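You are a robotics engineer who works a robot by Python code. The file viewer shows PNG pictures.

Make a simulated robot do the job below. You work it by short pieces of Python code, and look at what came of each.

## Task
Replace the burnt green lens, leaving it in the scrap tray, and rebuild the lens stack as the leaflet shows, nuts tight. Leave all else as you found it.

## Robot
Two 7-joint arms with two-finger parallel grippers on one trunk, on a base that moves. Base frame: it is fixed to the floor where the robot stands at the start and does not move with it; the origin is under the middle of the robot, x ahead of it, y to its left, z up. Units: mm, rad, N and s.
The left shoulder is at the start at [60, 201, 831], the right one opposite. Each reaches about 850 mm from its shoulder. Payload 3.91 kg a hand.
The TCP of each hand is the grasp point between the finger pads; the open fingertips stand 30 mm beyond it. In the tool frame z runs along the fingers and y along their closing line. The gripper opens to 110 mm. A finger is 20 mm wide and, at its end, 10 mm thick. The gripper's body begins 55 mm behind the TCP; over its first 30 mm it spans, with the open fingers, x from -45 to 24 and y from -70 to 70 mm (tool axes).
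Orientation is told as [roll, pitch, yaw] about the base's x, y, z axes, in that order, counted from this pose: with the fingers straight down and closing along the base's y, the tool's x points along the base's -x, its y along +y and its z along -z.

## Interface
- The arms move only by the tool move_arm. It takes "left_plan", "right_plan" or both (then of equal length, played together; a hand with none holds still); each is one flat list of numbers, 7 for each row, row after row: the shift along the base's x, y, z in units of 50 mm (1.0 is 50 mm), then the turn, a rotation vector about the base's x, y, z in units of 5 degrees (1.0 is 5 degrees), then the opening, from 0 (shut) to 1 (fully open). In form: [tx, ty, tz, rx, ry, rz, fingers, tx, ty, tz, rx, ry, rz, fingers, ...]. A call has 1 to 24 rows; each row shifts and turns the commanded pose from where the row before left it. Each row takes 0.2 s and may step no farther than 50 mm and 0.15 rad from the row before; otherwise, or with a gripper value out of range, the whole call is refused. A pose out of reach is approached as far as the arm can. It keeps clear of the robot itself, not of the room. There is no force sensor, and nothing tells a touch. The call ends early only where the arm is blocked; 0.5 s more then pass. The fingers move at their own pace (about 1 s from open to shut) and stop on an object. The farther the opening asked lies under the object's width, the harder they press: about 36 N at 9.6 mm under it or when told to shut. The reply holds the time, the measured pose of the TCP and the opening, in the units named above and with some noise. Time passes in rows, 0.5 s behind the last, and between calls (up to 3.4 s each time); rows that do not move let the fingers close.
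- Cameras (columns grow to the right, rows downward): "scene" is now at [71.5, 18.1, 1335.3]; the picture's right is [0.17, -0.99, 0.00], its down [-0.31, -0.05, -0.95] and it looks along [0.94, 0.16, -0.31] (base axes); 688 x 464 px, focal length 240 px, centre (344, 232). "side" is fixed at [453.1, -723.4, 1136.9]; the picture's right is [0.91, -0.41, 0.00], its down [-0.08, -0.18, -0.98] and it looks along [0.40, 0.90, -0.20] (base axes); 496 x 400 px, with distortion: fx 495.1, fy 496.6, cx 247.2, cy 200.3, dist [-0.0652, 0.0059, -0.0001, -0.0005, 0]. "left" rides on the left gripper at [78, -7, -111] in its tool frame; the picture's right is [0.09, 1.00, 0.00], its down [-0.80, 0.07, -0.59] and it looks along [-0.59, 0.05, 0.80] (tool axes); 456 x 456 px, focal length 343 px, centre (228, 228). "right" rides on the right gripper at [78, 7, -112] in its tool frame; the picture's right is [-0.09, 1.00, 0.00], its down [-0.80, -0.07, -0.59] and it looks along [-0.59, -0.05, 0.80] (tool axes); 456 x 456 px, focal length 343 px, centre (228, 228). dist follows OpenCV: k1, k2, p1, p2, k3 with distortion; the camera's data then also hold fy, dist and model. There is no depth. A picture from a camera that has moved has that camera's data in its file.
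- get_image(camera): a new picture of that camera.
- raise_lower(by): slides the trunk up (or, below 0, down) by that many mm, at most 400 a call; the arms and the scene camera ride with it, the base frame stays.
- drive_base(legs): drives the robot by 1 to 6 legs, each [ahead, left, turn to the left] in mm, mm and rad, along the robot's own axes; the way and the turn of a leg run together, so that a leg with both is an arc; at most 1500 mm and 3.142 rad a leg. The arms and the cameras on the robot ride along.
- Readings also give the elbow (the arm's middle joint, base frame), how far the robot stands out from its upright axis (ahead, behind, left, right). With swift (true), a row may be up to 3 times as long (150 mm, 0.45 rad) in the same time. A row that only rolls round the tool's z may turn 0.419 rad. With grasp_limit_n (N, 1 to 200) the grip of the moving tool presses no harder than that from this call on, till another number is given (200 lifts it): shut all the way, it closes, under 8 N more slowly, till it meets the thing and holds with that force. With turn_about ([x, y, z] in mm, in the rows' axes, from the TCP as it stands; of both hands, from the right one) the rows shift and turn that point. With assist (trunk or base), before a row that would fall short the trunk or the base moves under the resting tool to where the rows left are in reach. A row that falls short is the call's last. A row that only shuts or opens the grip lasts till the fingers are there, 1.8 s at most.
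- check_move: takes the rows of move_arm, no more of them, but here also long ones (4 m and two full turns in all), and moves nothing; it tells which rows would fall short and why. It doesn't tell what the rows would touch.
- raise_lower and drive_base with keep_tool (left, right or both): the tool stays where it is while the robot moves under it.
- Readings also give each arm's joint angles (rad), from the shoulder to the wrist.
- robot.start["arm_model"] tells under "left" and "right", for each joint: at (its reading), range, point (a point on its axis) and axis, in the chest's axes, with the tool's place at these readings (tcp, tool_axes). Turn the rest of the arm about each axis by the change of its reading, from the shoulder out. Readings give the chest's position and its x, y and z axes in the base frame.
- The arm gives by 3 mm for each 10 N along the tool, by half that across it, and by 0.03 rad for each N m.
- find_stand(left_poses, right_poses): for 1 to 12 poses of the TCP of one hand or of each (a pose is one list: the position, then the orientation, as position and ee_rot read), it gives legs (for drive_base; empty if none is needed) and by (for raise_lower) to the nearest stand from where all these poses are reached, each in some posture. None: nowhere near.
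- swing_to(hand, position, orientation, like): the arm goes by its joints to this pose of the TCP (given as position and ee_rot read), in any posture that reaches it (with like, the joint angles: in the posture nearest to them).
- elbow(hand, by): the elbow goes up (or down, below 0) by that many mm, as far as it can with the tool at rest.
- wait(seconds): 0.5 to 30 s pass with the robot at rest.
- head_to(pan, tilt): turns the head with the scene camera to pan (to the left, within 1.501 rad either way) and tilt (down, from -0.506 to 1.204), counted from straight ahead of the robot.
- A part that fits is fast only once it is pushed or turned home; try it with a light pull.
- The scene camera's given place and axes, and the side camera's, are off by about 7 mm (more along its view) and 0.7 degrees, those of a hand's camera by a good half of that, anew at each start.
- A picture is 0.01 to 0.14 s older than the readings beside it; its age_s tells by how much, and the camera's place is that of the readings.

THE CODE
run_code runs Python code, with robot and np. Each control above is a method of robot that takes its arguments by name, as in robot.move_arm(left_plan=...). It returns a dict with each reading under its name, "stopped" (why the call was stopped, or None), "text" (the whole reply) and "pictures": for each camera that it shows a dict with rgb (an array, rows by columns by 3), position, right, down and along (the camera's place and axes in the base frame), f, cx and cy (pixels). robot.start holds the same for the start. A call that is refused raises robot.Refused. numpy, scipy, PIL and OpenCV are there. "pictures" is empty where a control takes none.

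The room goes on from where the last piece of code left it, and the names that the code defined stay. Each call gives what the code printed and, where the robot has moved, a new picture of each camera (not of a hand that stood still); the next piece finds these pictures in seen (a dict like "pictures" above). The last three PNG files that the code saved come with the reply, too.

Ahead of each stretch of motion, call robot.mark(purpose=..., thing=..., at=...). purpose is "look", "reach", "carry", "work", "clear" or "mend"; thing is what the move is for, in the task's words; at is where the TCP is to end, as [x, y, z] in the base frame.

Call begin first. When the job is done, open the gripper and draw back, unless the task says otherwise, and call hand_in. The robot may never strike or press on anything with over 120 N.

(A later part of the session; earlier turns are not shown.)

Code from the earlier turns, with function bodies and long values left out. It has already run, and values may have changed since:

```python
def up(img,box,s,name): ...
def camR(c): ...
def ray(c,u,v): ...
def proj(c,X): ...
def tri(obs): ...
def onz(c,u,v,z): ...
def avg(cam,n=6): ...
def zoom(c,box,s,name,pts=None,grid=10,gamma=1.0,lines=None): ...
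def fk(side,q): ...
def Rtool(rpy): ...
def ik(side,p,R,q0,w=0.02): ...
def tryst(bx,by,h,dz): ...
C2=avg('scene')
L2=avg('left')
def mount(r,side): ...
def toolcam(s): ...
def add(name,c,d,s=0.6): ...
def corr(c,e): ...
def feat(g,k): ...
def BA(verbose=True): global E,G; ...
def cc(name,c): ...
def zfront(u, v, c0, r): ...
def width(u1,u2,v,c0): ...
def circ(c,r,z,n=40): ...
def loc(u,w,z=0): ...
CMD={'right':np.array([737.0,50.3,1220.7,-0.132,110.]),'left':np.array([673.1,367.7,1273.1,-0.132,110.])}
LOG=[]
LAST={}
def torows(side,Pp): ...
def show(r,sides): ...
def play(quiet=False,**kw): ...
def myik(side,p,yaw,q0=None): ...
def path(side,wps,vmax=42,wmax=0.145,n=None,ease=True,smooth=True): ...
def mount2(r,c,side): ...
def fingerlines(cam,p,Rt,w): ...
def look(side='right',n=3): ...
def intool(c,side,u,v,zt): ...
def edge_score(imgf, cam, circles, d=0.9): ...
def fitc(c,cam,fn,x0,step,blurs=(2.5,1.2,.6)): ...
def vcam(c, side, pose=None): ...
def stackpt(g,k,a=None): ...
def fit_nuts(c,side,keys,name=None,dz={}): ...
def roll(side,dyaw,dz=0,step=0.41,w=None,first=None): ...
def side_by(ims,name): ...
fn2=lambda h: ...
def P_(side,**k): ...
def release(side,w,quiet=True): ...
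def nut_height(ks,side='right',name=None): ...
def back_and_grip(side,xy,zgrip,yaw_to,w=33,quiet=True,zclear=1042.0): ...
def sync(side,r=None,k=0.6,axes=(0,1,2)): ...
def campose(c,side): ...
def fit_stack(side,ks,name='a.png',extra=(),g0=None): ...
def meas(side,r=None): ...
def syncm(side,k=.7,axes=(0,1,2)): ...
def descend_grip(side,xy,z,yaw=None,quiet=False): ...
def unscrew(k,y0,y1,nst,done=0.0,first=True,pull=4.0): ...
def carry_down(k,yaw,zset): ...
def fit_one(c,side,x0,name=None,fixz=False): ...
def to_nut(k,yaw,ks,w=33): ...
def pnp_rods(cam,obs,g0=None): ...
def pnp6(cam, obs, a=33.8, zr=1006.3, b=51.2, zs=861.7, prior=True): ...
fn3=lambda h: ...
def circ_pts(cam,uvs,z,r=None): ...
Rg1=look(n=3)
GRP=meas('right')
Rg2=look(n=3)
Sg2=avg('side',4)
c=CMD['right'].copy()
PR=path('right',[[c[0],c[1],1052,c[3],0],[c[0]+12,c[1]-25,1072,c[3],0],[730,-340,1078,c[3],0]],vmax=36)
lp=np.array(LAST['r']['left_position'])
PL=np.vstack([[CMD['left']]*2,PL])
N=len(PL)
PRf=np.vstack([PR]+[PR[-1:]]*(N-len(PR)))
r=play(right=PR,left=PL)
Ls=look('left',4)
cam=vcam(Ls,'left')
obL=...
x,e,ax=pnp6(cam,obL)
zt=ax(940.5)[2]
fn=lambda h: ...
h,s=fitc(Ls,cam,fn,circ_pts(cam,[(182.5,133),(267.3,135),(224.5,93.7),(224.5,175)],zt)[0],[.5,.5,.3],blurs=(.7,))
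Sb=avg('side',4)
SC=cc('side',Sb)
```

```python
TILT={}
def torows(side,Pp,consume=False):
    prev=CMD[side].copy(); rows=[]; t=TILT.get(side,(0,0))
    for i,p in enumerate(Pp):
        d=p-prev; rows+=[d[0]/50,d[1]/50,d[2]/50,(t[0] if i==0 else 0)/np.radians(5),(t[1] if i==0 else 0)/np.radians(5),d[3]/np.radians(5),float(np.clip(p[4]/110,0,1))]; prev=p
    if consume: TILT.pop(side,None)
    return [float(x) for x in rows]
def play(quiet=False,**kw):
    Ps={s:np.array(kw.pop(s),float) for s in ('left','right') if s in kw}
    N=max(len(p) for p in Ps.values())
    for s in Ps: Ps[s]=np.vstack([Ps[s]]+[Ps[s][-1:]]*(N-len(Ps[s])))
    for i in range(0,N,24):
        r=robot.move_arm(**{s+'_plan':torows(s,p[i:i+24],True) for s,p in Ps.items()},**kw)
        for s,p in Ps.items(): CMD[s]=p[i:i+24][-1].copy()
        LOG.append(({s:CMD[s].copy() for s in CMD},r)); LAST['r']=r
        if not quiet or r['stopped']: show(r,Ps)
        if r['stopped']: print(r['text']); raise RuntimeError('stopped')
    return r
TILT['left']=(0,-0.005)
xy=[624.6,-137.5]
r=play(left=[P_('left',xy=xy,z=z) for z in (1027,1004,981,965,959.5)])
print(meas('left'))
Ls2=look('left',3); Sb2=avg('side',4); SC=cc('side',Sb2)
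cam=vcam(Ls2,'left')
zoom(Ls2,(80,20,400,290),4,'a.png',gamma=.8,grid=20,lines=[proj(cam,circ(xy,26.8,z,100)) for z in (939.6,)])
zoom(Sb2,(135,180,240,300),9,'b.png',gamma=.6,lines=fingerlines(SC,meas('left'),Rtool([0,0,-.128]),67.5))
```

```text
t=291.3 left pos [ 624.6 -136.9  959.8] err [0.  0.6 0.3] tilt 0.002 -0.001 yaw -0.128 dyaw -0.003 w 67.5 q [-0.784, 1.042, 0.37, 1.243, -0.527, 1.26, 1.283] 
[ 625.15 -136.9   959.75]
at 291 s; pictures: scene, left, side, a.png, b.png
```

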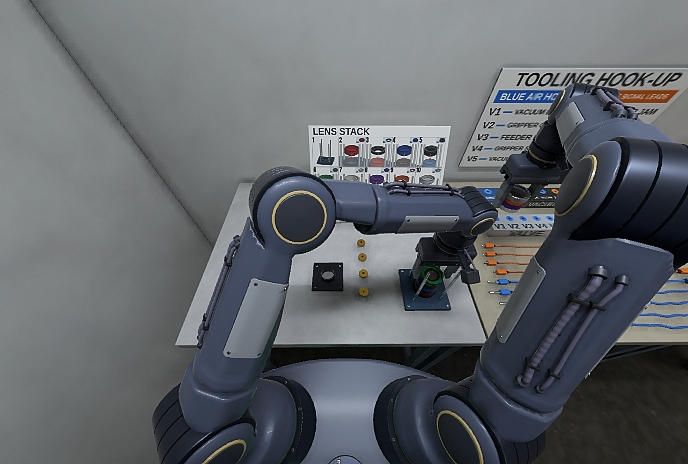

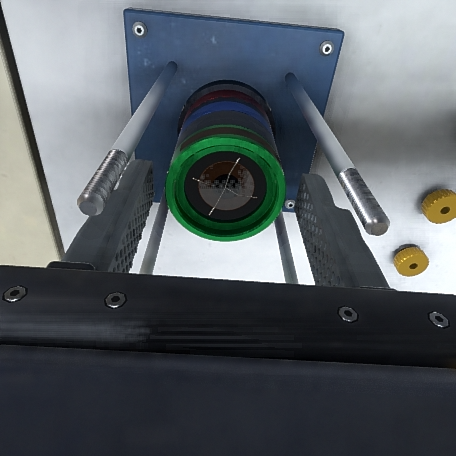

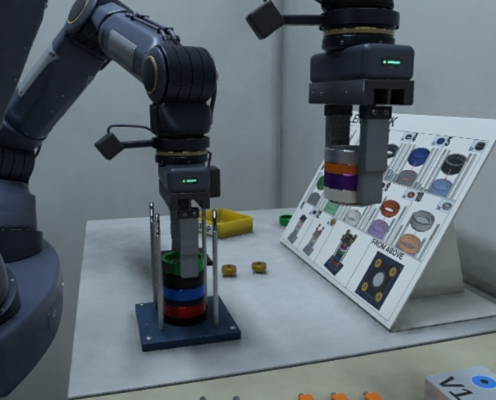

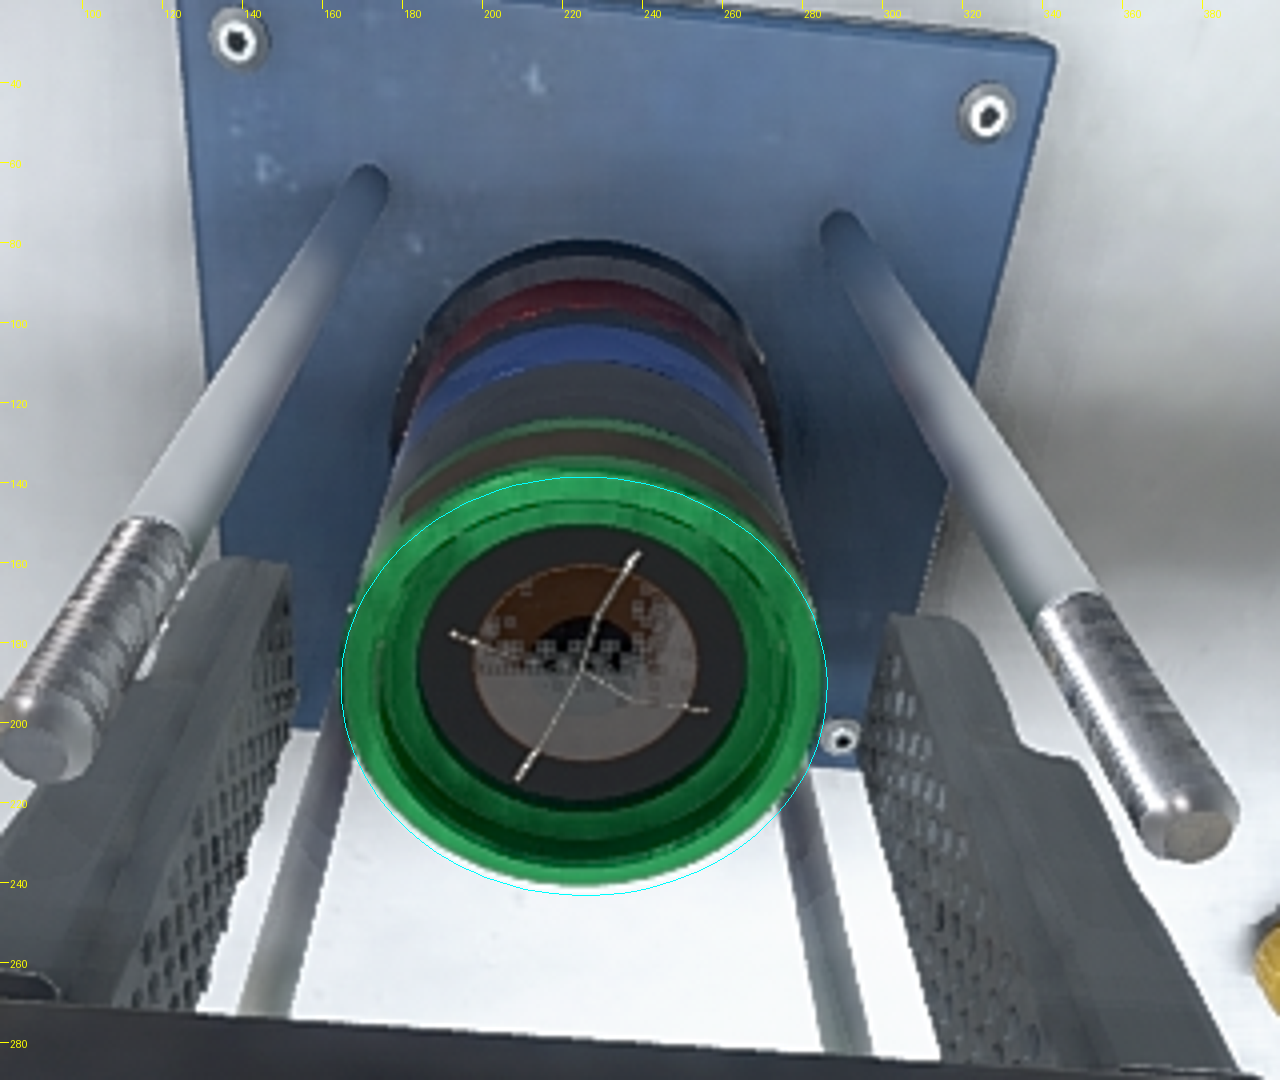

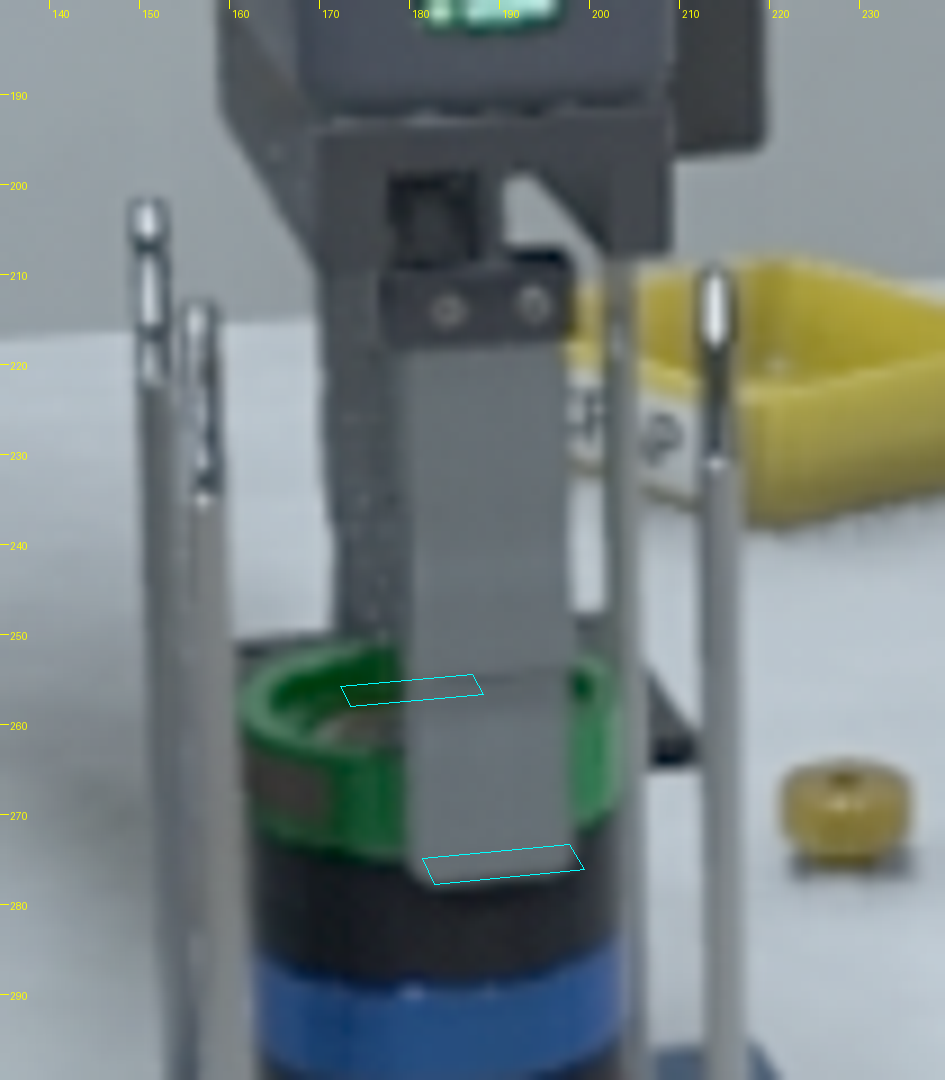

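```python
r=play(left=[P_('left',dx=-0.7,w=0)]*3)
Lg1=look('left',4); GRN=meas('left'); print('grip',GRN)
assert 49<r['left_width']<55
zoom(L2,(120,105,240,260),7,'a.png',gamma=.8)
zoom(C2,(240,190,305,270),13,'b.png',gamma=.8)
zoom(Lg1,(80,20,400,290),4,'c.png',gamma=.8,grid=20)
```

```text
t=292.7 left pos [ 624.1 -135.8  962.4] err [0.2 1.7 2.9] tilt 0.005 -0.006 yaw -0.128 dyaw -0.004 w 52.9 q [-0.787, 1.04, 0.367, 1.243, -0.531, 1.262, 1.286] 
grip [ 625.05 -136.4   961.05]
at 293 s; pictures: scene, left, side, a.png, b.png, c.png
```

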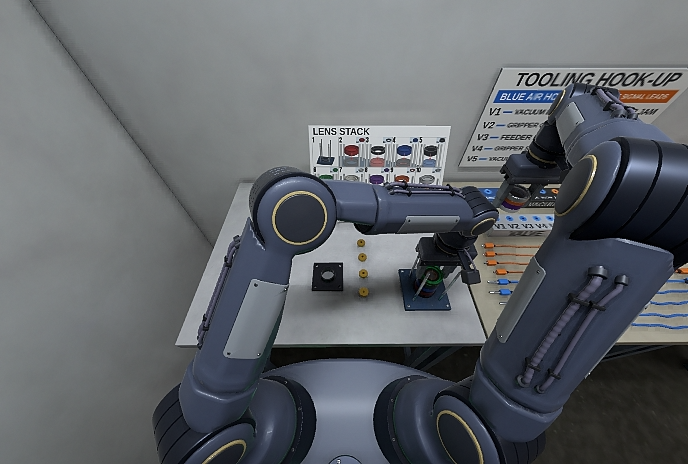

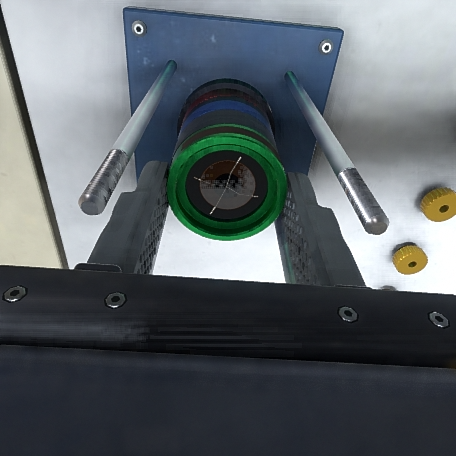

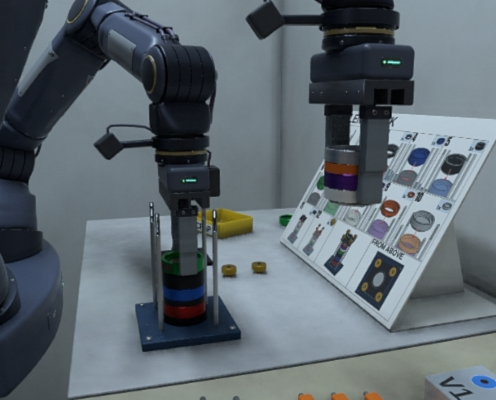

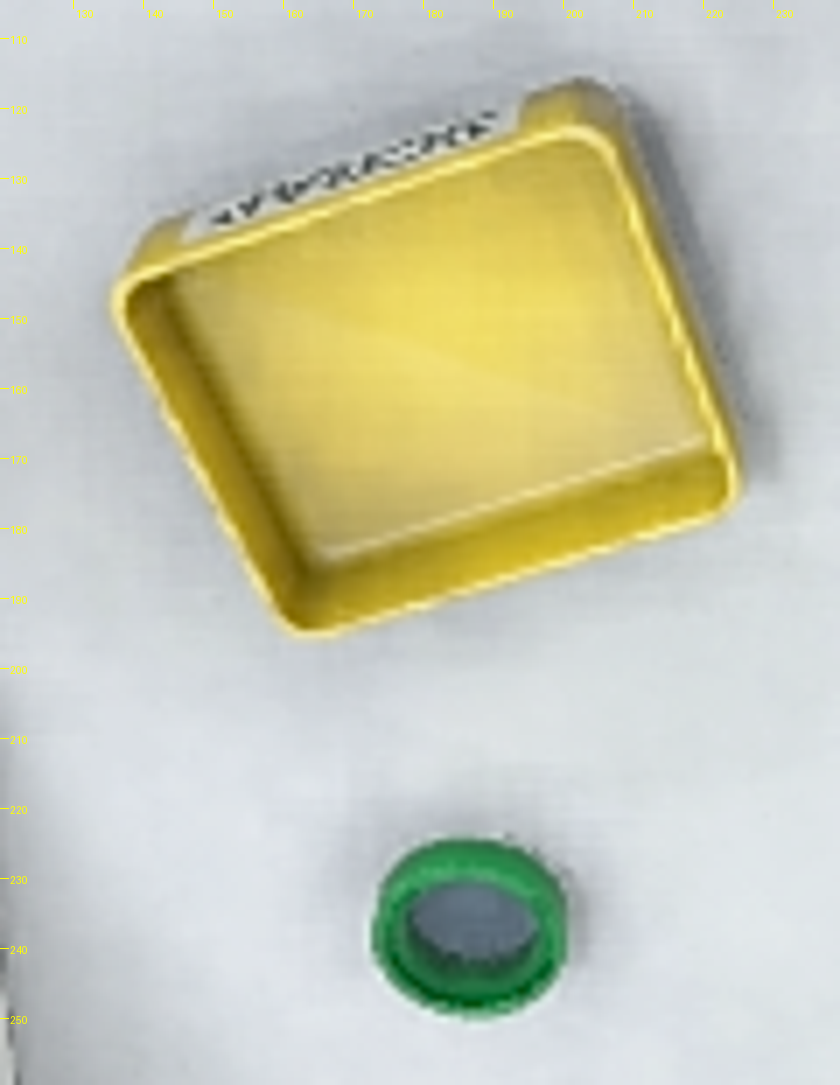

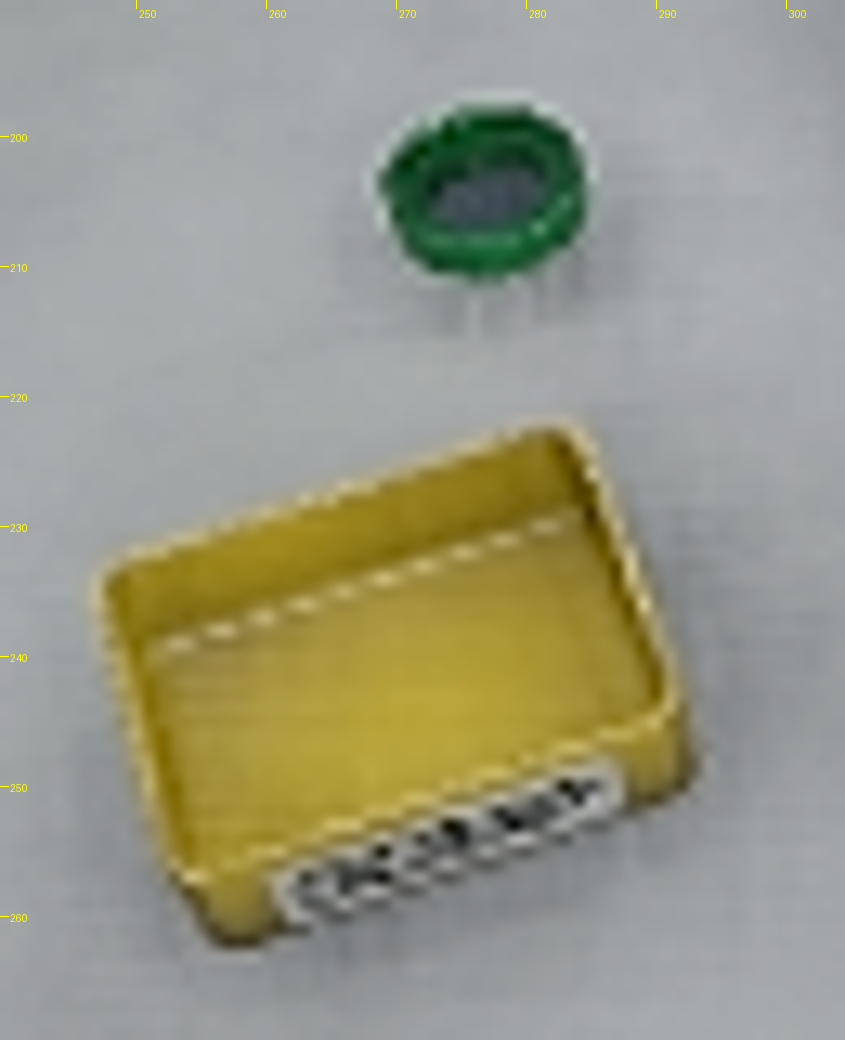

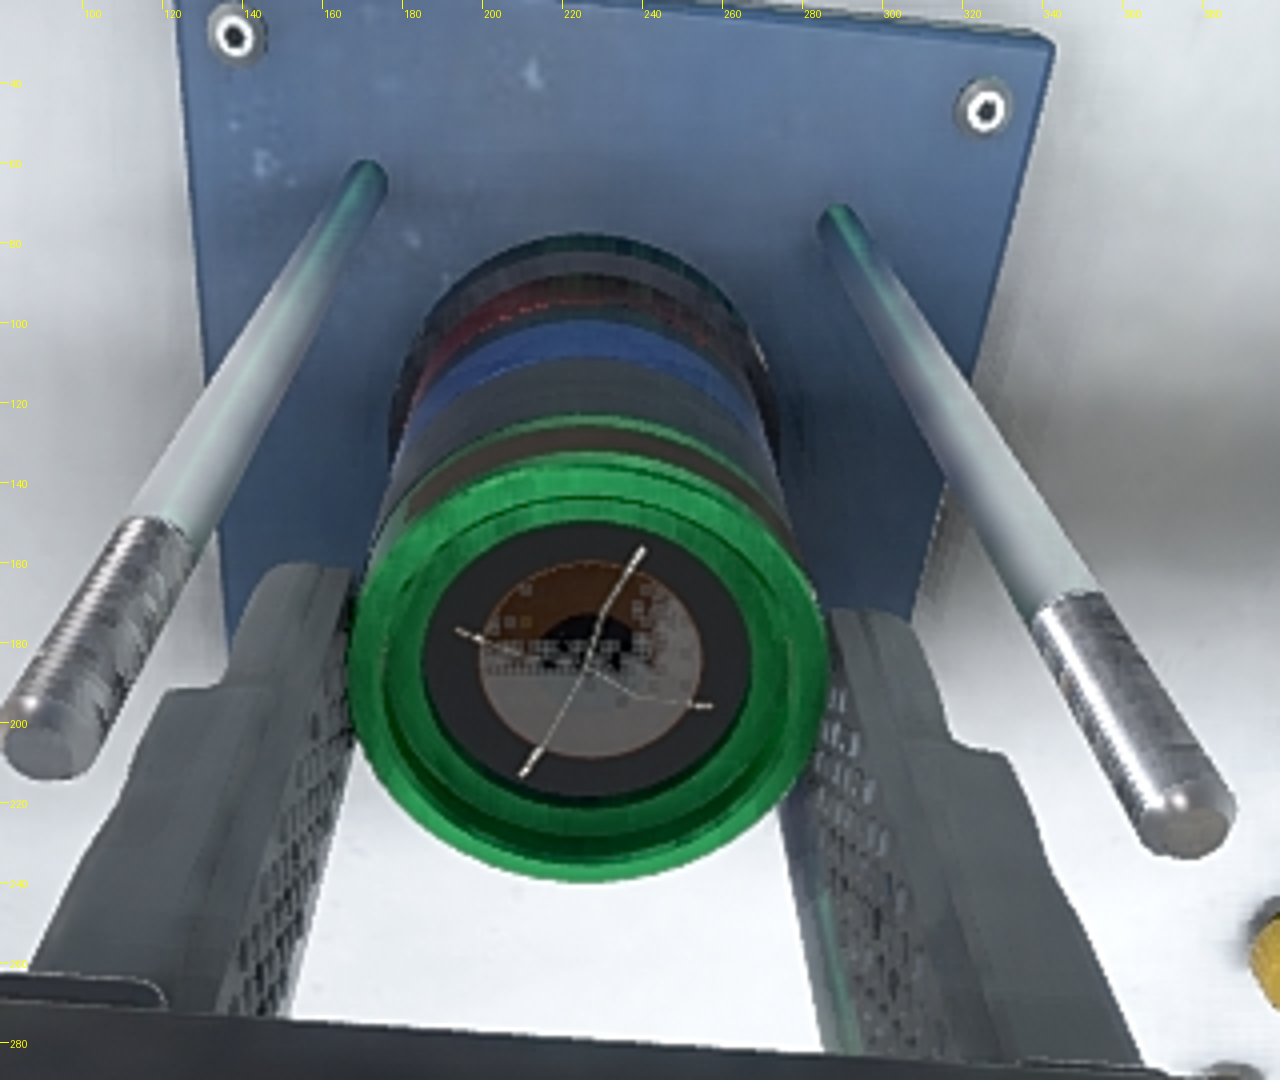

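```python
a=cc('left',L2); b=cc('scene',C2)
T4=[]
for l,s_ in [((134.5,146),(292,244)),((205.5,120.5),(252.7,258)),((226,177),(246.3,233)),((160.5,196.7),(284,221))]:
    print(tri([(a,*l),(b,*s_)]),onz(a,*l,882),onz(b,*s_,882)); T4.append((onz(a,*l,882)+onz(b,*s_,882))/2)
TRAY=np.mean(T4,0); print('tray',TRAY)
print('spare',onz(a,186.7,238.5,868),onz(b,276.8,203,868))
SP=(onz(a,186.7,238.5,868)+onz(b,276.8,203,868))/2
c=CMD['left'].copy()
PL=np.vstack([[P_('left',dz=4),P_('left',dz=14)]])
CMDsave=CMD['left'].copy(); CMD['left']=PL[-1].copy()
PL=np.vstack([PL,path('left',[[c[0],c[1],1048,c[3],0],[c[0]+12,c[1]+30,1070,c[3],0],[790,200,1020,c[3],0],[TRAY[0],TRAY[1],955,c[3],0],[TRAY[0],TRAY[1],925,c[3],0]],vmax=40)])
CMD['left']=CMDsave
print(len(PL)); print(robot.check_move(left_plan=torows('left',PL))['text'])
print(robot.check_move(left_plan=torows('left',[[c[0],c[1],1060,c[3],0],[SP[0],SP[1],960,c[3],0],[SP[0],SP[1],886,c[3],0]]))['text'])
print(myik('left',[SP[0],SP[1],887],-.128))
```

```text
(array([803.78, 219.09, 881.22]), [array([ 0.3, -0.6]), array([ 0.1, -0.3])]) [804.4  218.66 882.  ] [802.1  219.41 882.  ]
(array([769.  , 332.33, 880.74]), [array([ 0.4, -0.6]), array([ 0.2, -0.3])]) [769.41 331.83 882.  ] [767.2  332.36 882.  ]
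(array([860.44, 358.52, 887.7 ]), [array([ 0.3, -0.6]), array([ 0.2, -0.3])]) [864.52 357.77 882.  ] [864.12 361.21 882.  ]
(array([896.25, 244.61, 884.26]), [array([-0.1,  0.2]), array([-0. ,  0.1])]) [897.31 244.21 882.  ] [898.65 244.97 882.  ]
tray [833.46 288.8  882.  ]
spare [1001.01  275.86  868.  ] [1000.72  274.7   868.  ]
19
every row is in reach
Traceback (most recent call last):
  File "code51", line 15, in <module>
    print(robot.check_move(left_plan=torows('left',[[c[0],c[1],1060,c[3],0],[SP[0],SP[1],960,c[3],0],[SP[0],SP[1],886,c[3],0]]))['text'])
                                     ~~~~~~^^^^^^^^^^^^^^^^^^^^^^^^^^^^^^^^^^^^^^^^^^^^^^^^^^^^^^^^^^^^^^^^^^^^^^^^^^^^^^^^^^^^
  File "code49", line 6, in torows
    d=p-prev; rows+=[d[0]/50,d[1]/50,d[2]/50,(t[0] if i==0 else 0)/np.radians(5),(t[1] if i==0 else 0)/np.radians(5),d[3]/np.radians(5),float(np.clip(p[4]/110,0,1))]; prev=p
      ~^~~~~
TypeError: unsupported operand type(s) for -: 'list' and 'list'
at 293 s; pictures: scene, side
```

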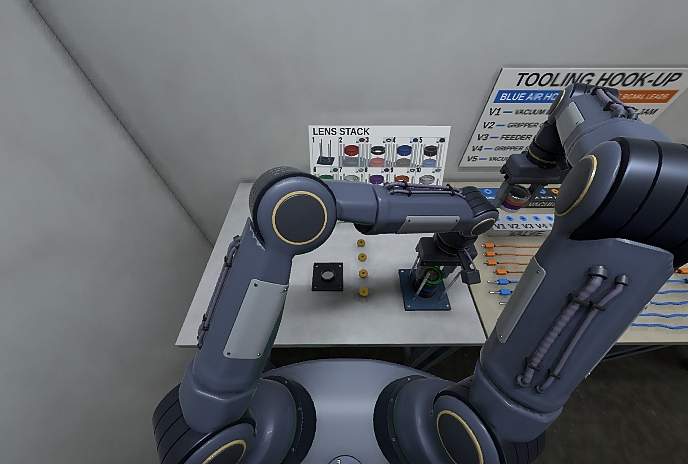

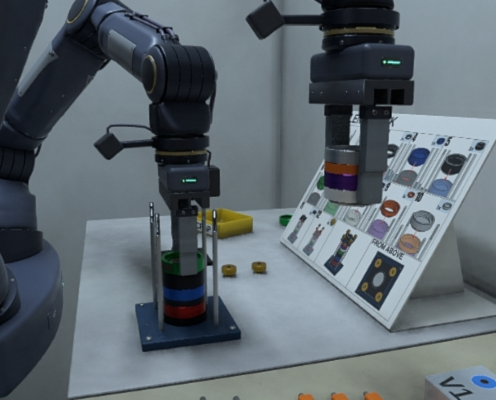

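```python
print(robot.check_move(left_plan=torows('left',np.array([[c[0],c[1],1060,c[3],0],[SP[0],SP[1],960,c[3],0],[SP[0],SP[1],886,c[3],0]])))['text'])
print(myik('left',[SP[0],SP[1],887],-.128))
PL=np.vstack([[P_('left',dz=4),P_('left',dz=14)]])
CMDsave=CMD['left'].copy(); CMD['left']=PL[-1].copy()
PL=np.vstack([PL,path('left',[[c[0],c[1],1048,c[3],0],[c[0]+12,c[1]+30,1070,c[3],0],[790,200,1020,c[3],0],[TRAY[0],TRAY[1],955,c[3],0],[TRAY[0],TRAY[1],900,c[3],0]],vmax=40)])
PL=np.vstack([PL,[TRAY[0],TRAY[1],893.5,c[3],0],[TRAY[0],TRAY[1],890.5,c[3],0]])
CMD['left']=CMDsave
robot.mark(purpose='carry',thing='burnt green lens',at=[float(TRAY[0]),float(TRAY[1]),890.5])
r=play(left=PL); print(meas('left'))
Lt=look('left',3); zoom(Lt,(60,20,400,290),3.6,'a.png',gamma=.8,grid=20)
St=avg('side',4); zoom(St,(135,160,300,340),6,'b.png',gamma=.6)
```

```text
every row is in reach
(array([ 0.1 ,  1.17,  0.28,  0.62, -0.62,  1.41,  0.13]), np.float64(6.612102573768008e-05))
t=298.3 left pos [834.6 286.7 892.4] err [ 1.1 -2.1  1.9] tilt 0.001 -0.005 yaw -0.128 dyaw -0.004 w 52.9 q [0.157, 0.651, 0.216, 1.62, -0.597, 0.972, 0.38] 
[834.45 286.8  892.25]
at 298 s; pictures: scene, left, side, a.png, b.png
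```

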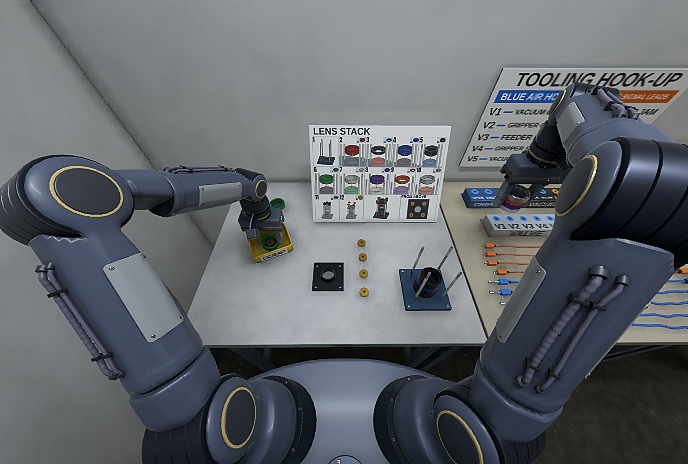

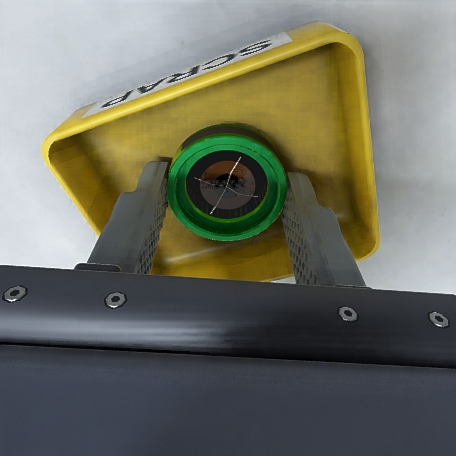

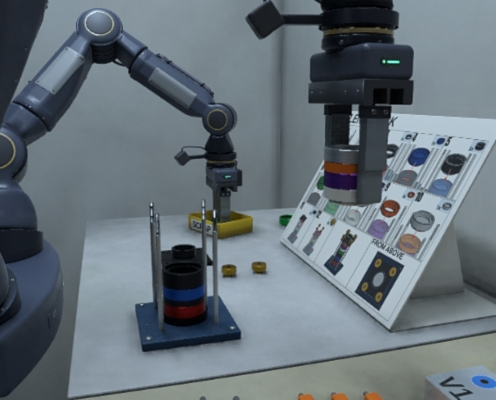

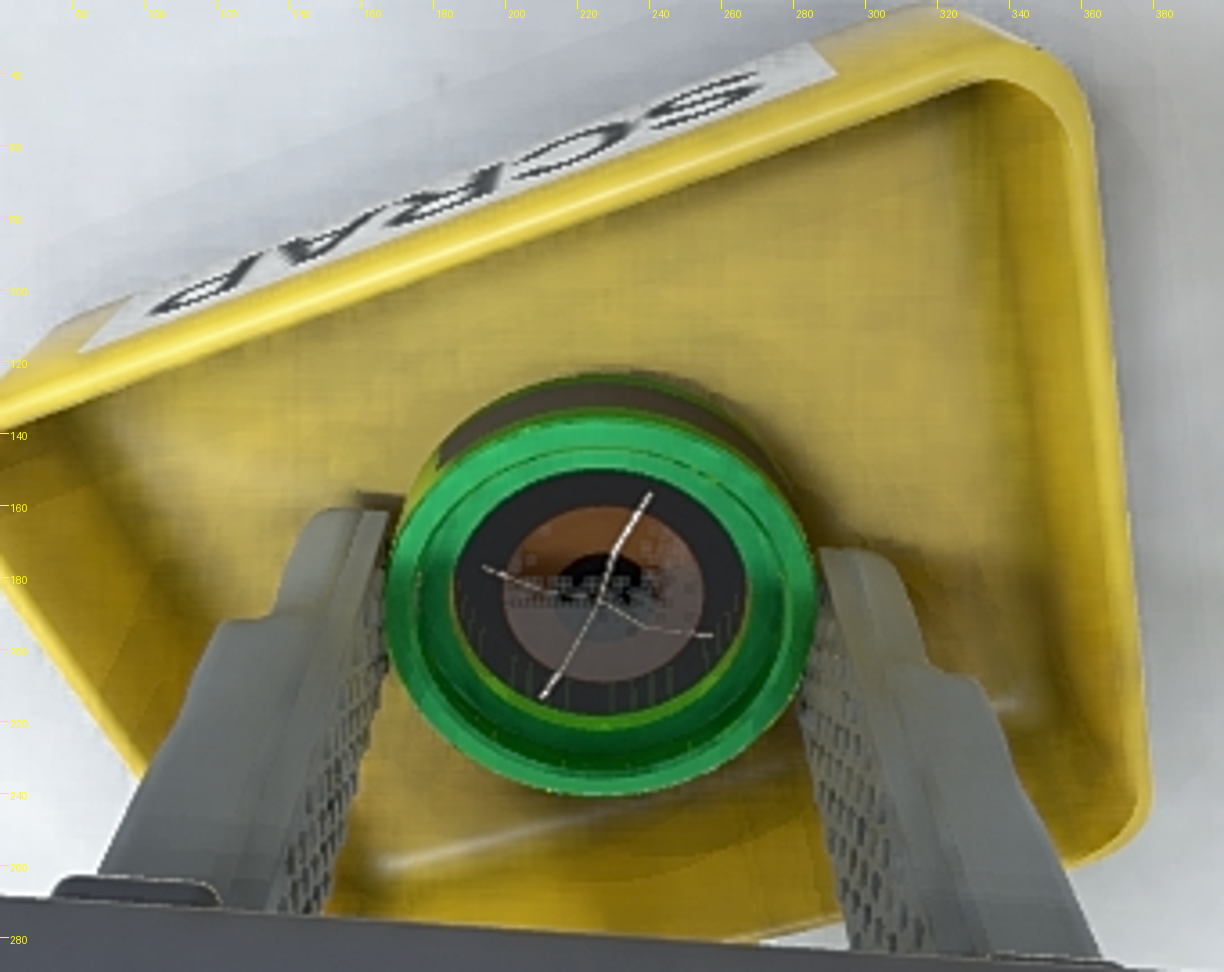

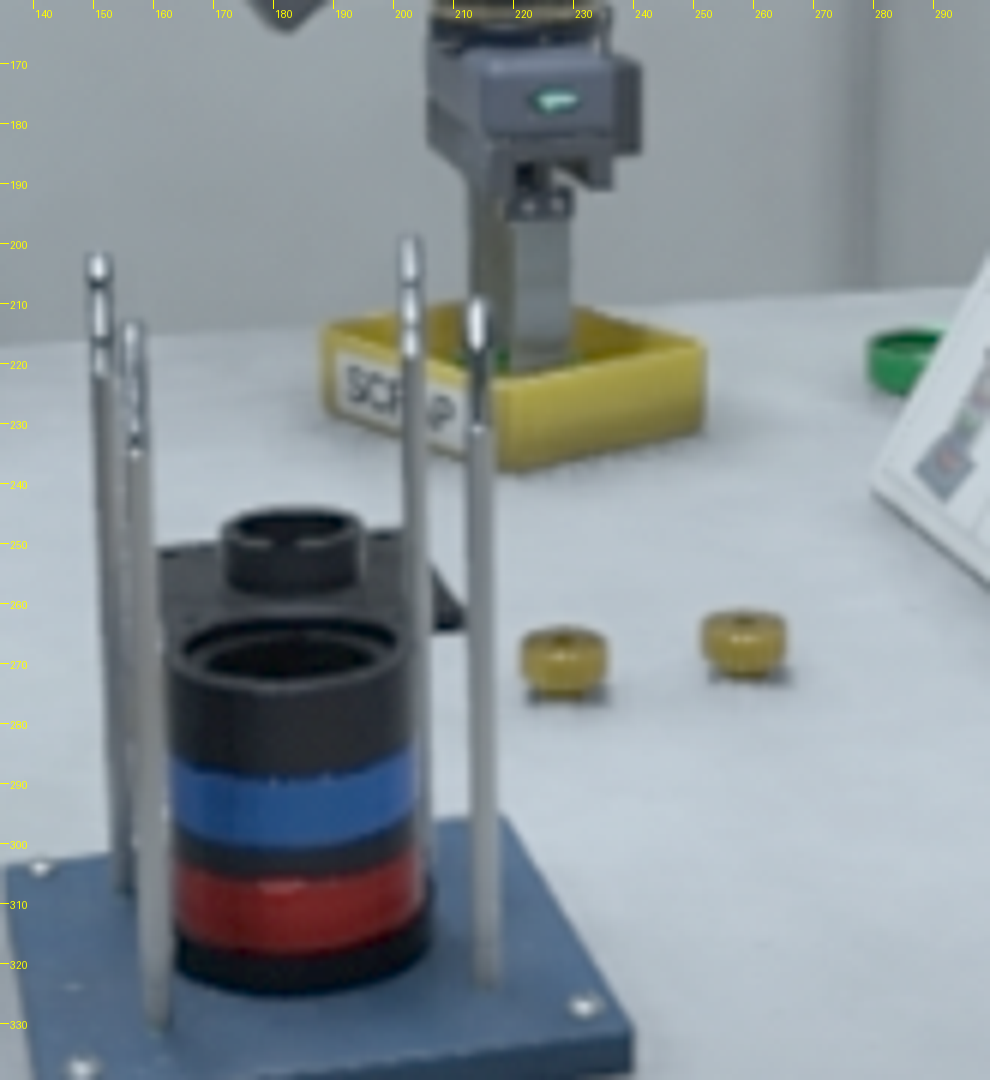

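```python
robot.mark(purpose='clear',thing='burnt green lens',at=[834,287,935])
r=play(left=[P_('left',dz=-1.2),P_('left',dz=-1.2,w=66)])
if r['left_width']<63: robot.wait(seconds=.5)
Lt2=look('left',2); syncm('left'); c=CMD['left'].copy()
robot.mark(purpose='reach',thing='new green lens',at=[float(SP[0]),float(SP[1]),888])
TILT['left']=(0,0.002)
r=play(left=path('left',[[c[0],c[1],925,c[3],66],[c[0]+30,c[1]-2,945,c[3],66],[SP[0]-15,SP[1],935,c[3],66],[SP[0],SP[1],913,c[3],66]],vmax=36)); syncm('left')
Lsp=look('left',4); print(CMD['left'],campose(Lsp,'left'))
zoom(Lsp,(130,80,320,260),6,'a.png',gamma=.8,grid=10)
side_by([zoom(c,(150,110,300,260),4,None,gamma=.8,grid=20) for c in (Lt,Lt2)],'b.png')
```

```text
t=299.2 left pos [834.9 288.5 890.5] err [ 1.4 -0.3  1.2] tilt 0.001 -0.005 yaw -0.128 dyaw -0.004 w 66.0 q [0.157, 0.654, 0.215, 1.62, -0.597, 0.969, 0.38] 
t=301.3 left pos [1000.8  272.8  912.4] err [-0.1 -2.5 -0.6] tilt 0.001 -0.003 yaw -0.128 dyaw -0.004 w 66.0 q [0.065, 1.114, 0.206, 0.641, -0.543, 1.424, 0.115] 
[1000.54  273.68  912.62   -0.13   66.  ] (array([1000. ,  273.2,  913. ]), [0.0, -0.001, -0.132])
at 301 s; pictures: scene, left, side, a.png, b.png
```

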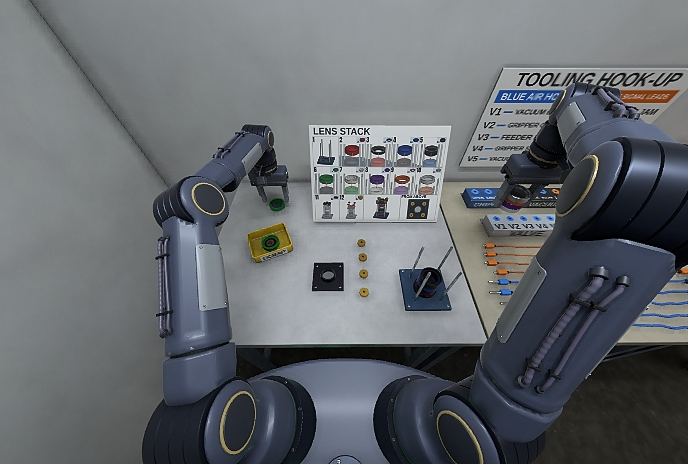

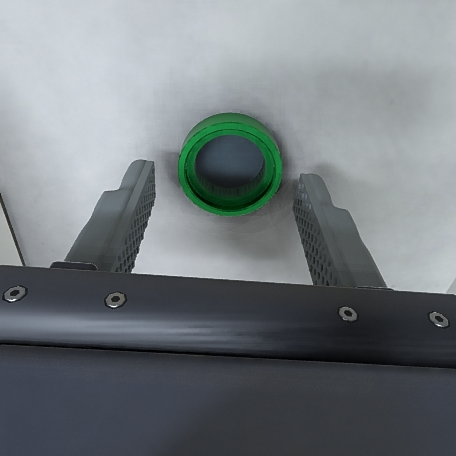

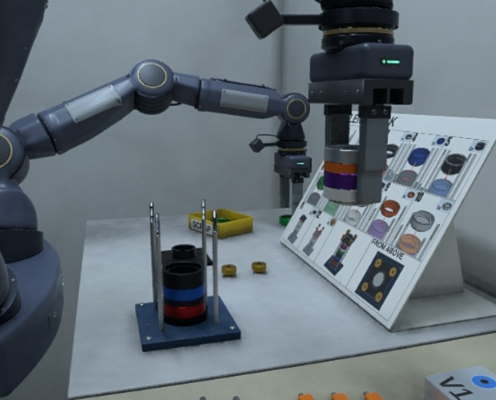

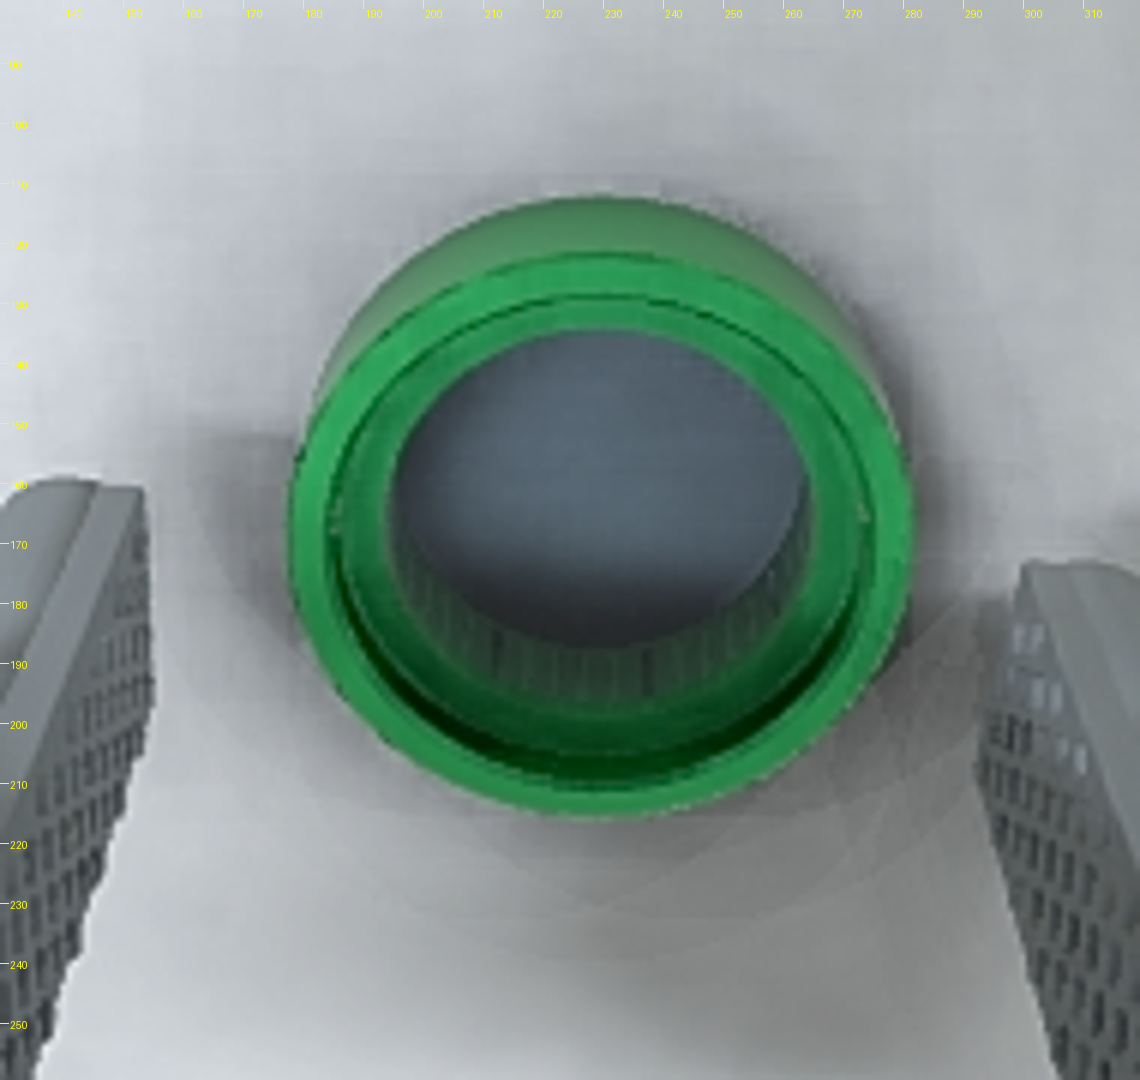

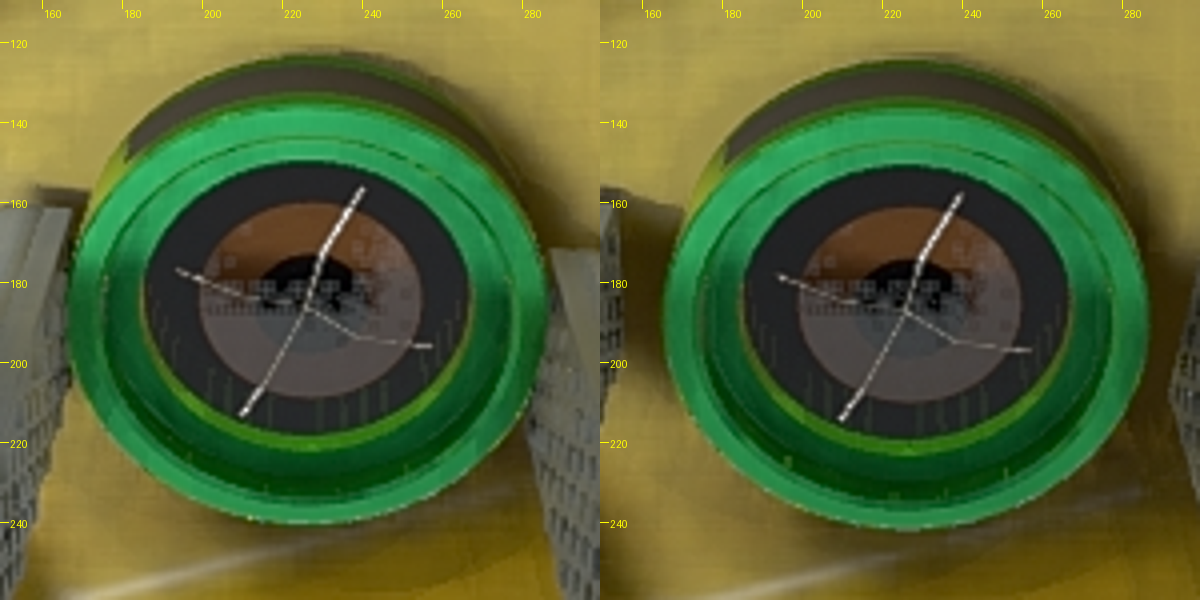

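```python
def fit_ring(c,cam,x0,rs=((26.7,0,1),(23.0,0,.6)),name=None,blurs=(.8,)):
    fn=lambda h:[(circ(h[:2],rr,h[2]+dz,120),w) for rr,dz,w in rs]
    h,s=fitc(c,cam,fn,x0,[.6,.6,.8],blurs=blurs)
    return h,s,[proj(cam,X) for X,w in fn(h)]
zero=np.array([0,0,0,0,0.])
cam0=vcam(None,'left',zero)
def ring_from_pts(cam,uvs,r,z0):
    f=lambda z:circ_pts(cam,uvs,z)[0][2]-r
    from scipy.optimize import brentq
    z=brentq(f,z0-25,z0+25); return np.r_[circ_pts(cam,uvs,z)[0][:2],z]
x0=ring_from_pts(cam0,[(166.7,186),(287,188),(226,240),(227,135.7)],26.7,-20); print(x0)
hb,s,Lb=fit_ring(Lt,cam0,x0); print('burnt in hand',hb,s)
x0=ring_from_pts(cam0,[(177.5,167),(282,168),(229,215.7),(230,121.5)],26.7,-45); print(x0)
hs,s,Ls_=fit_ring(Lsp,cam0,x0); print('spare',hs,s)
side_by([zoom(Lt,(155,110,300,250),5,None,lines=Lb),zoom(Lsp,(155,100,300,240),5,None,lines=Ls_)],'a.png')
```

```text
[ -0.77   0.5  -21.53]
burnt in hand [ -0.43   0.3  -21.77] 1.1580616142543054
[  2.52   2.25 -47.53]
spare [  1.77   2.08 -46.74] 1.1206649462443128
at 301 s; pictures: a.png
```

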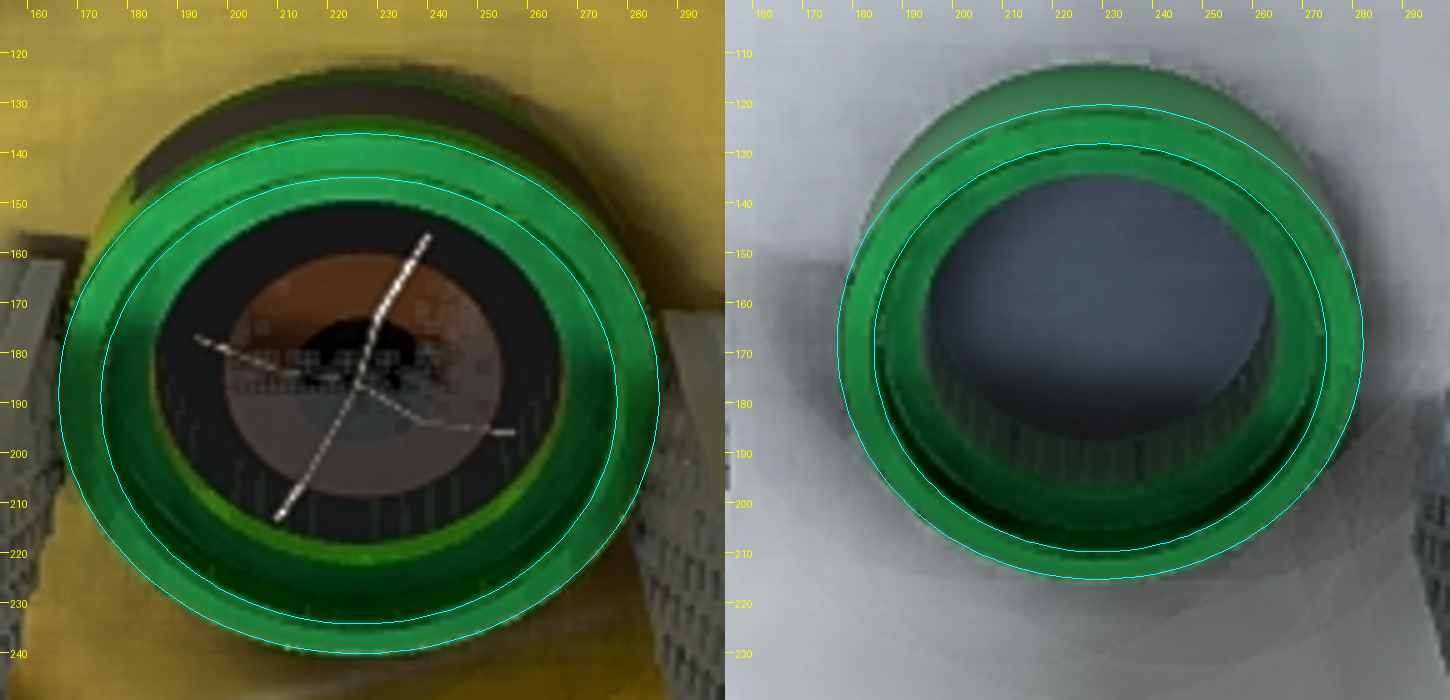

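```python
def w2(side,d):
    y=CMD[side][3]; return np.array([d[0]*np.cos(y)-d[1]*np.sin(y),d[0]*np.sin(y)+d[1]*np.cos(y)])
d=hs-hb; xy=CMD['left'][:2]+w2('left',d)
r=descend_grip('left',xy,CMD['left'][2]+d[2])
print(meas('left'))
Ln=look('left',4); hn,s,Ln_=fit_ring(Ln,cam0,hb); print('new in hand',hn,s)
side_by([zoom(Lt,(150,110,305,250),4.6,None),zoom(Ln,(150,110,305,250),4.6,None,lines=Ln_)],'a.png')
```

```text
t=303.4 left pos [1003.4  276.3  889.2] err [0.5 1.1 1.5] tilt 0.003 -0.001 yaw -0.128 dyaw -0.003 w 52.8 q [0.08, 1.15, 0.199, 0.641, -0.545, 1.384, 0.112] 
[1003.1  275.6  888.1]
new in hand [  0.19   0.25 -23.6 ] 1.0414294586532993
at 303 s; pictures: scene, left, side, a.png
```

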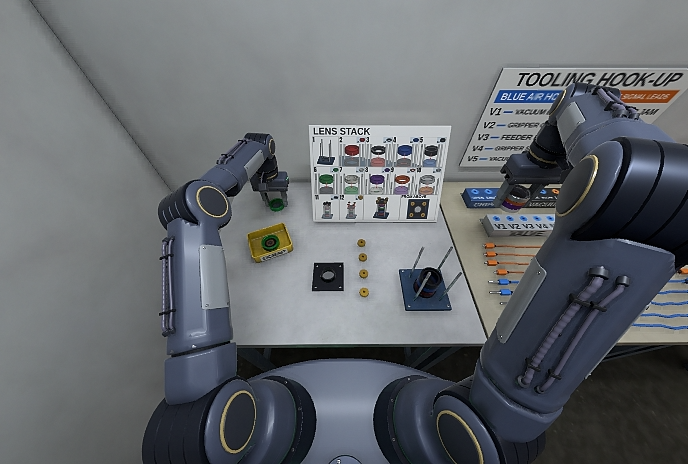

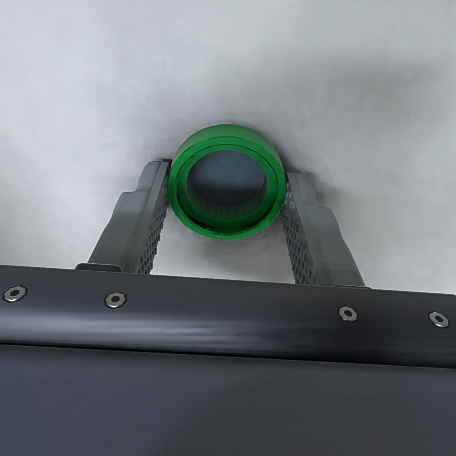

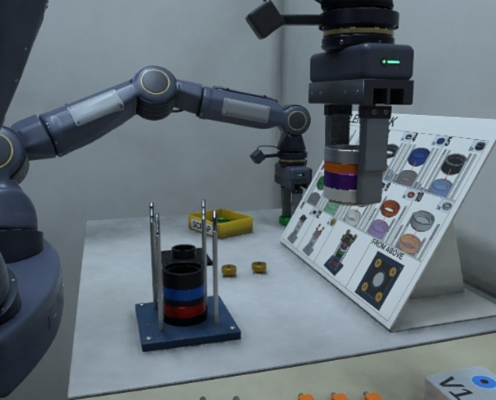

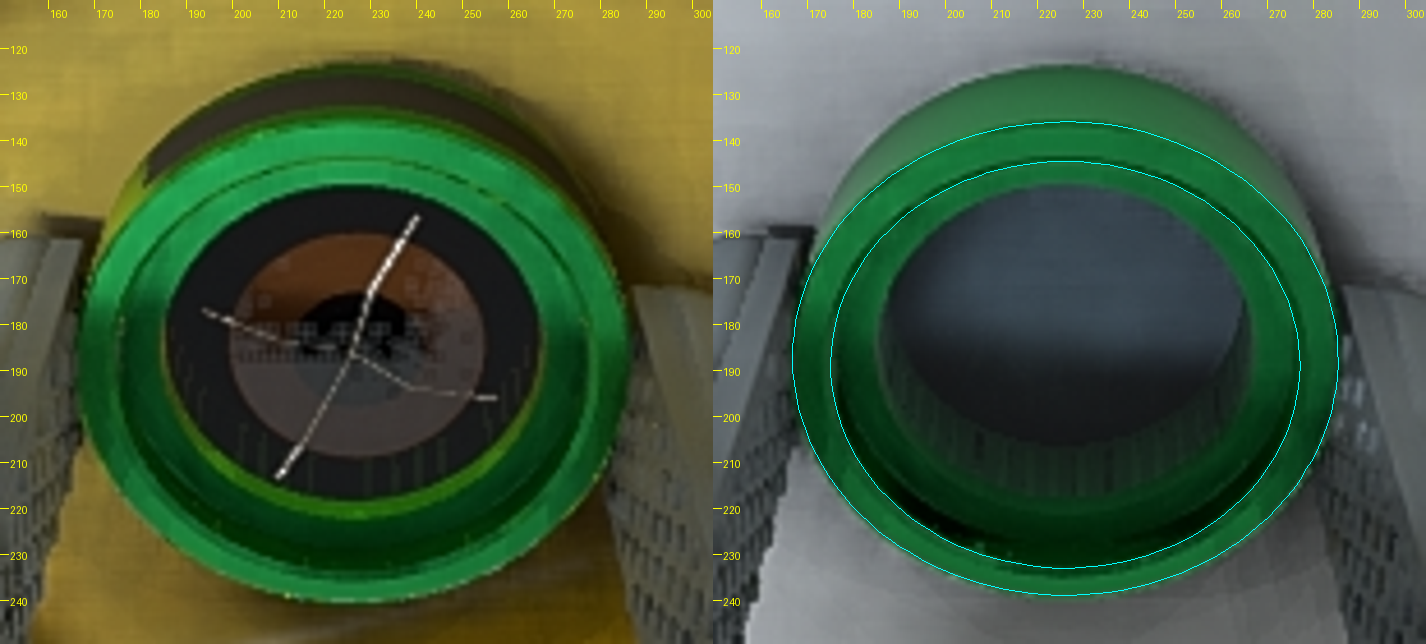

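```python
syncm('left'); c=CMD['left'].copy()
robot.mark(purpose='carry',thing='new green lens',at=[624,-137,961])
PL=path('left',[[c[0]-3,c[1],915,c[3],0],[900,235,1000,c[3],0],[660,-70,1072,c[3],0],[624,-137.3,1052,c[3],0],[624,-137.3,977,c[3],0]],vmax=40)
print(len(PL),PL[:,:3].round().tolist()); print(robot.check_move(left_plan=torows('left',PL))['text'])
```

```text
20 [[1001.0, 275.0, 909.0], [985.0, 271.0, 943.0], [957.0, 261.0, 968.0], [926.0, 248.0, 987.0], [895.0, 232.0, 1003.0], [865.0, 210.0, 1015.0], [838.0, 185.0, 1027.0], [813.0, 157.0, 1037.0], [790.0, 127.0, 1045.0], [767.0, 97.0, 1053.0], [745.0, 66.0, 1059.0], [724.0, 33.0, 1064.0], [704.0, 1.0, 1068.0], [683.0, -32.0, 1071.0], [663.0, -65.0, 1072.0], [644.0, -98.0, 1069.0], [627.0, -131.0, 1059.0], [624.0, -137.0, 1023.0], [624.0, -137.0, 992.0], [624.0, -137.0, 977.0]]
every row is in reach
at 303 s; pictures: scene, side
```

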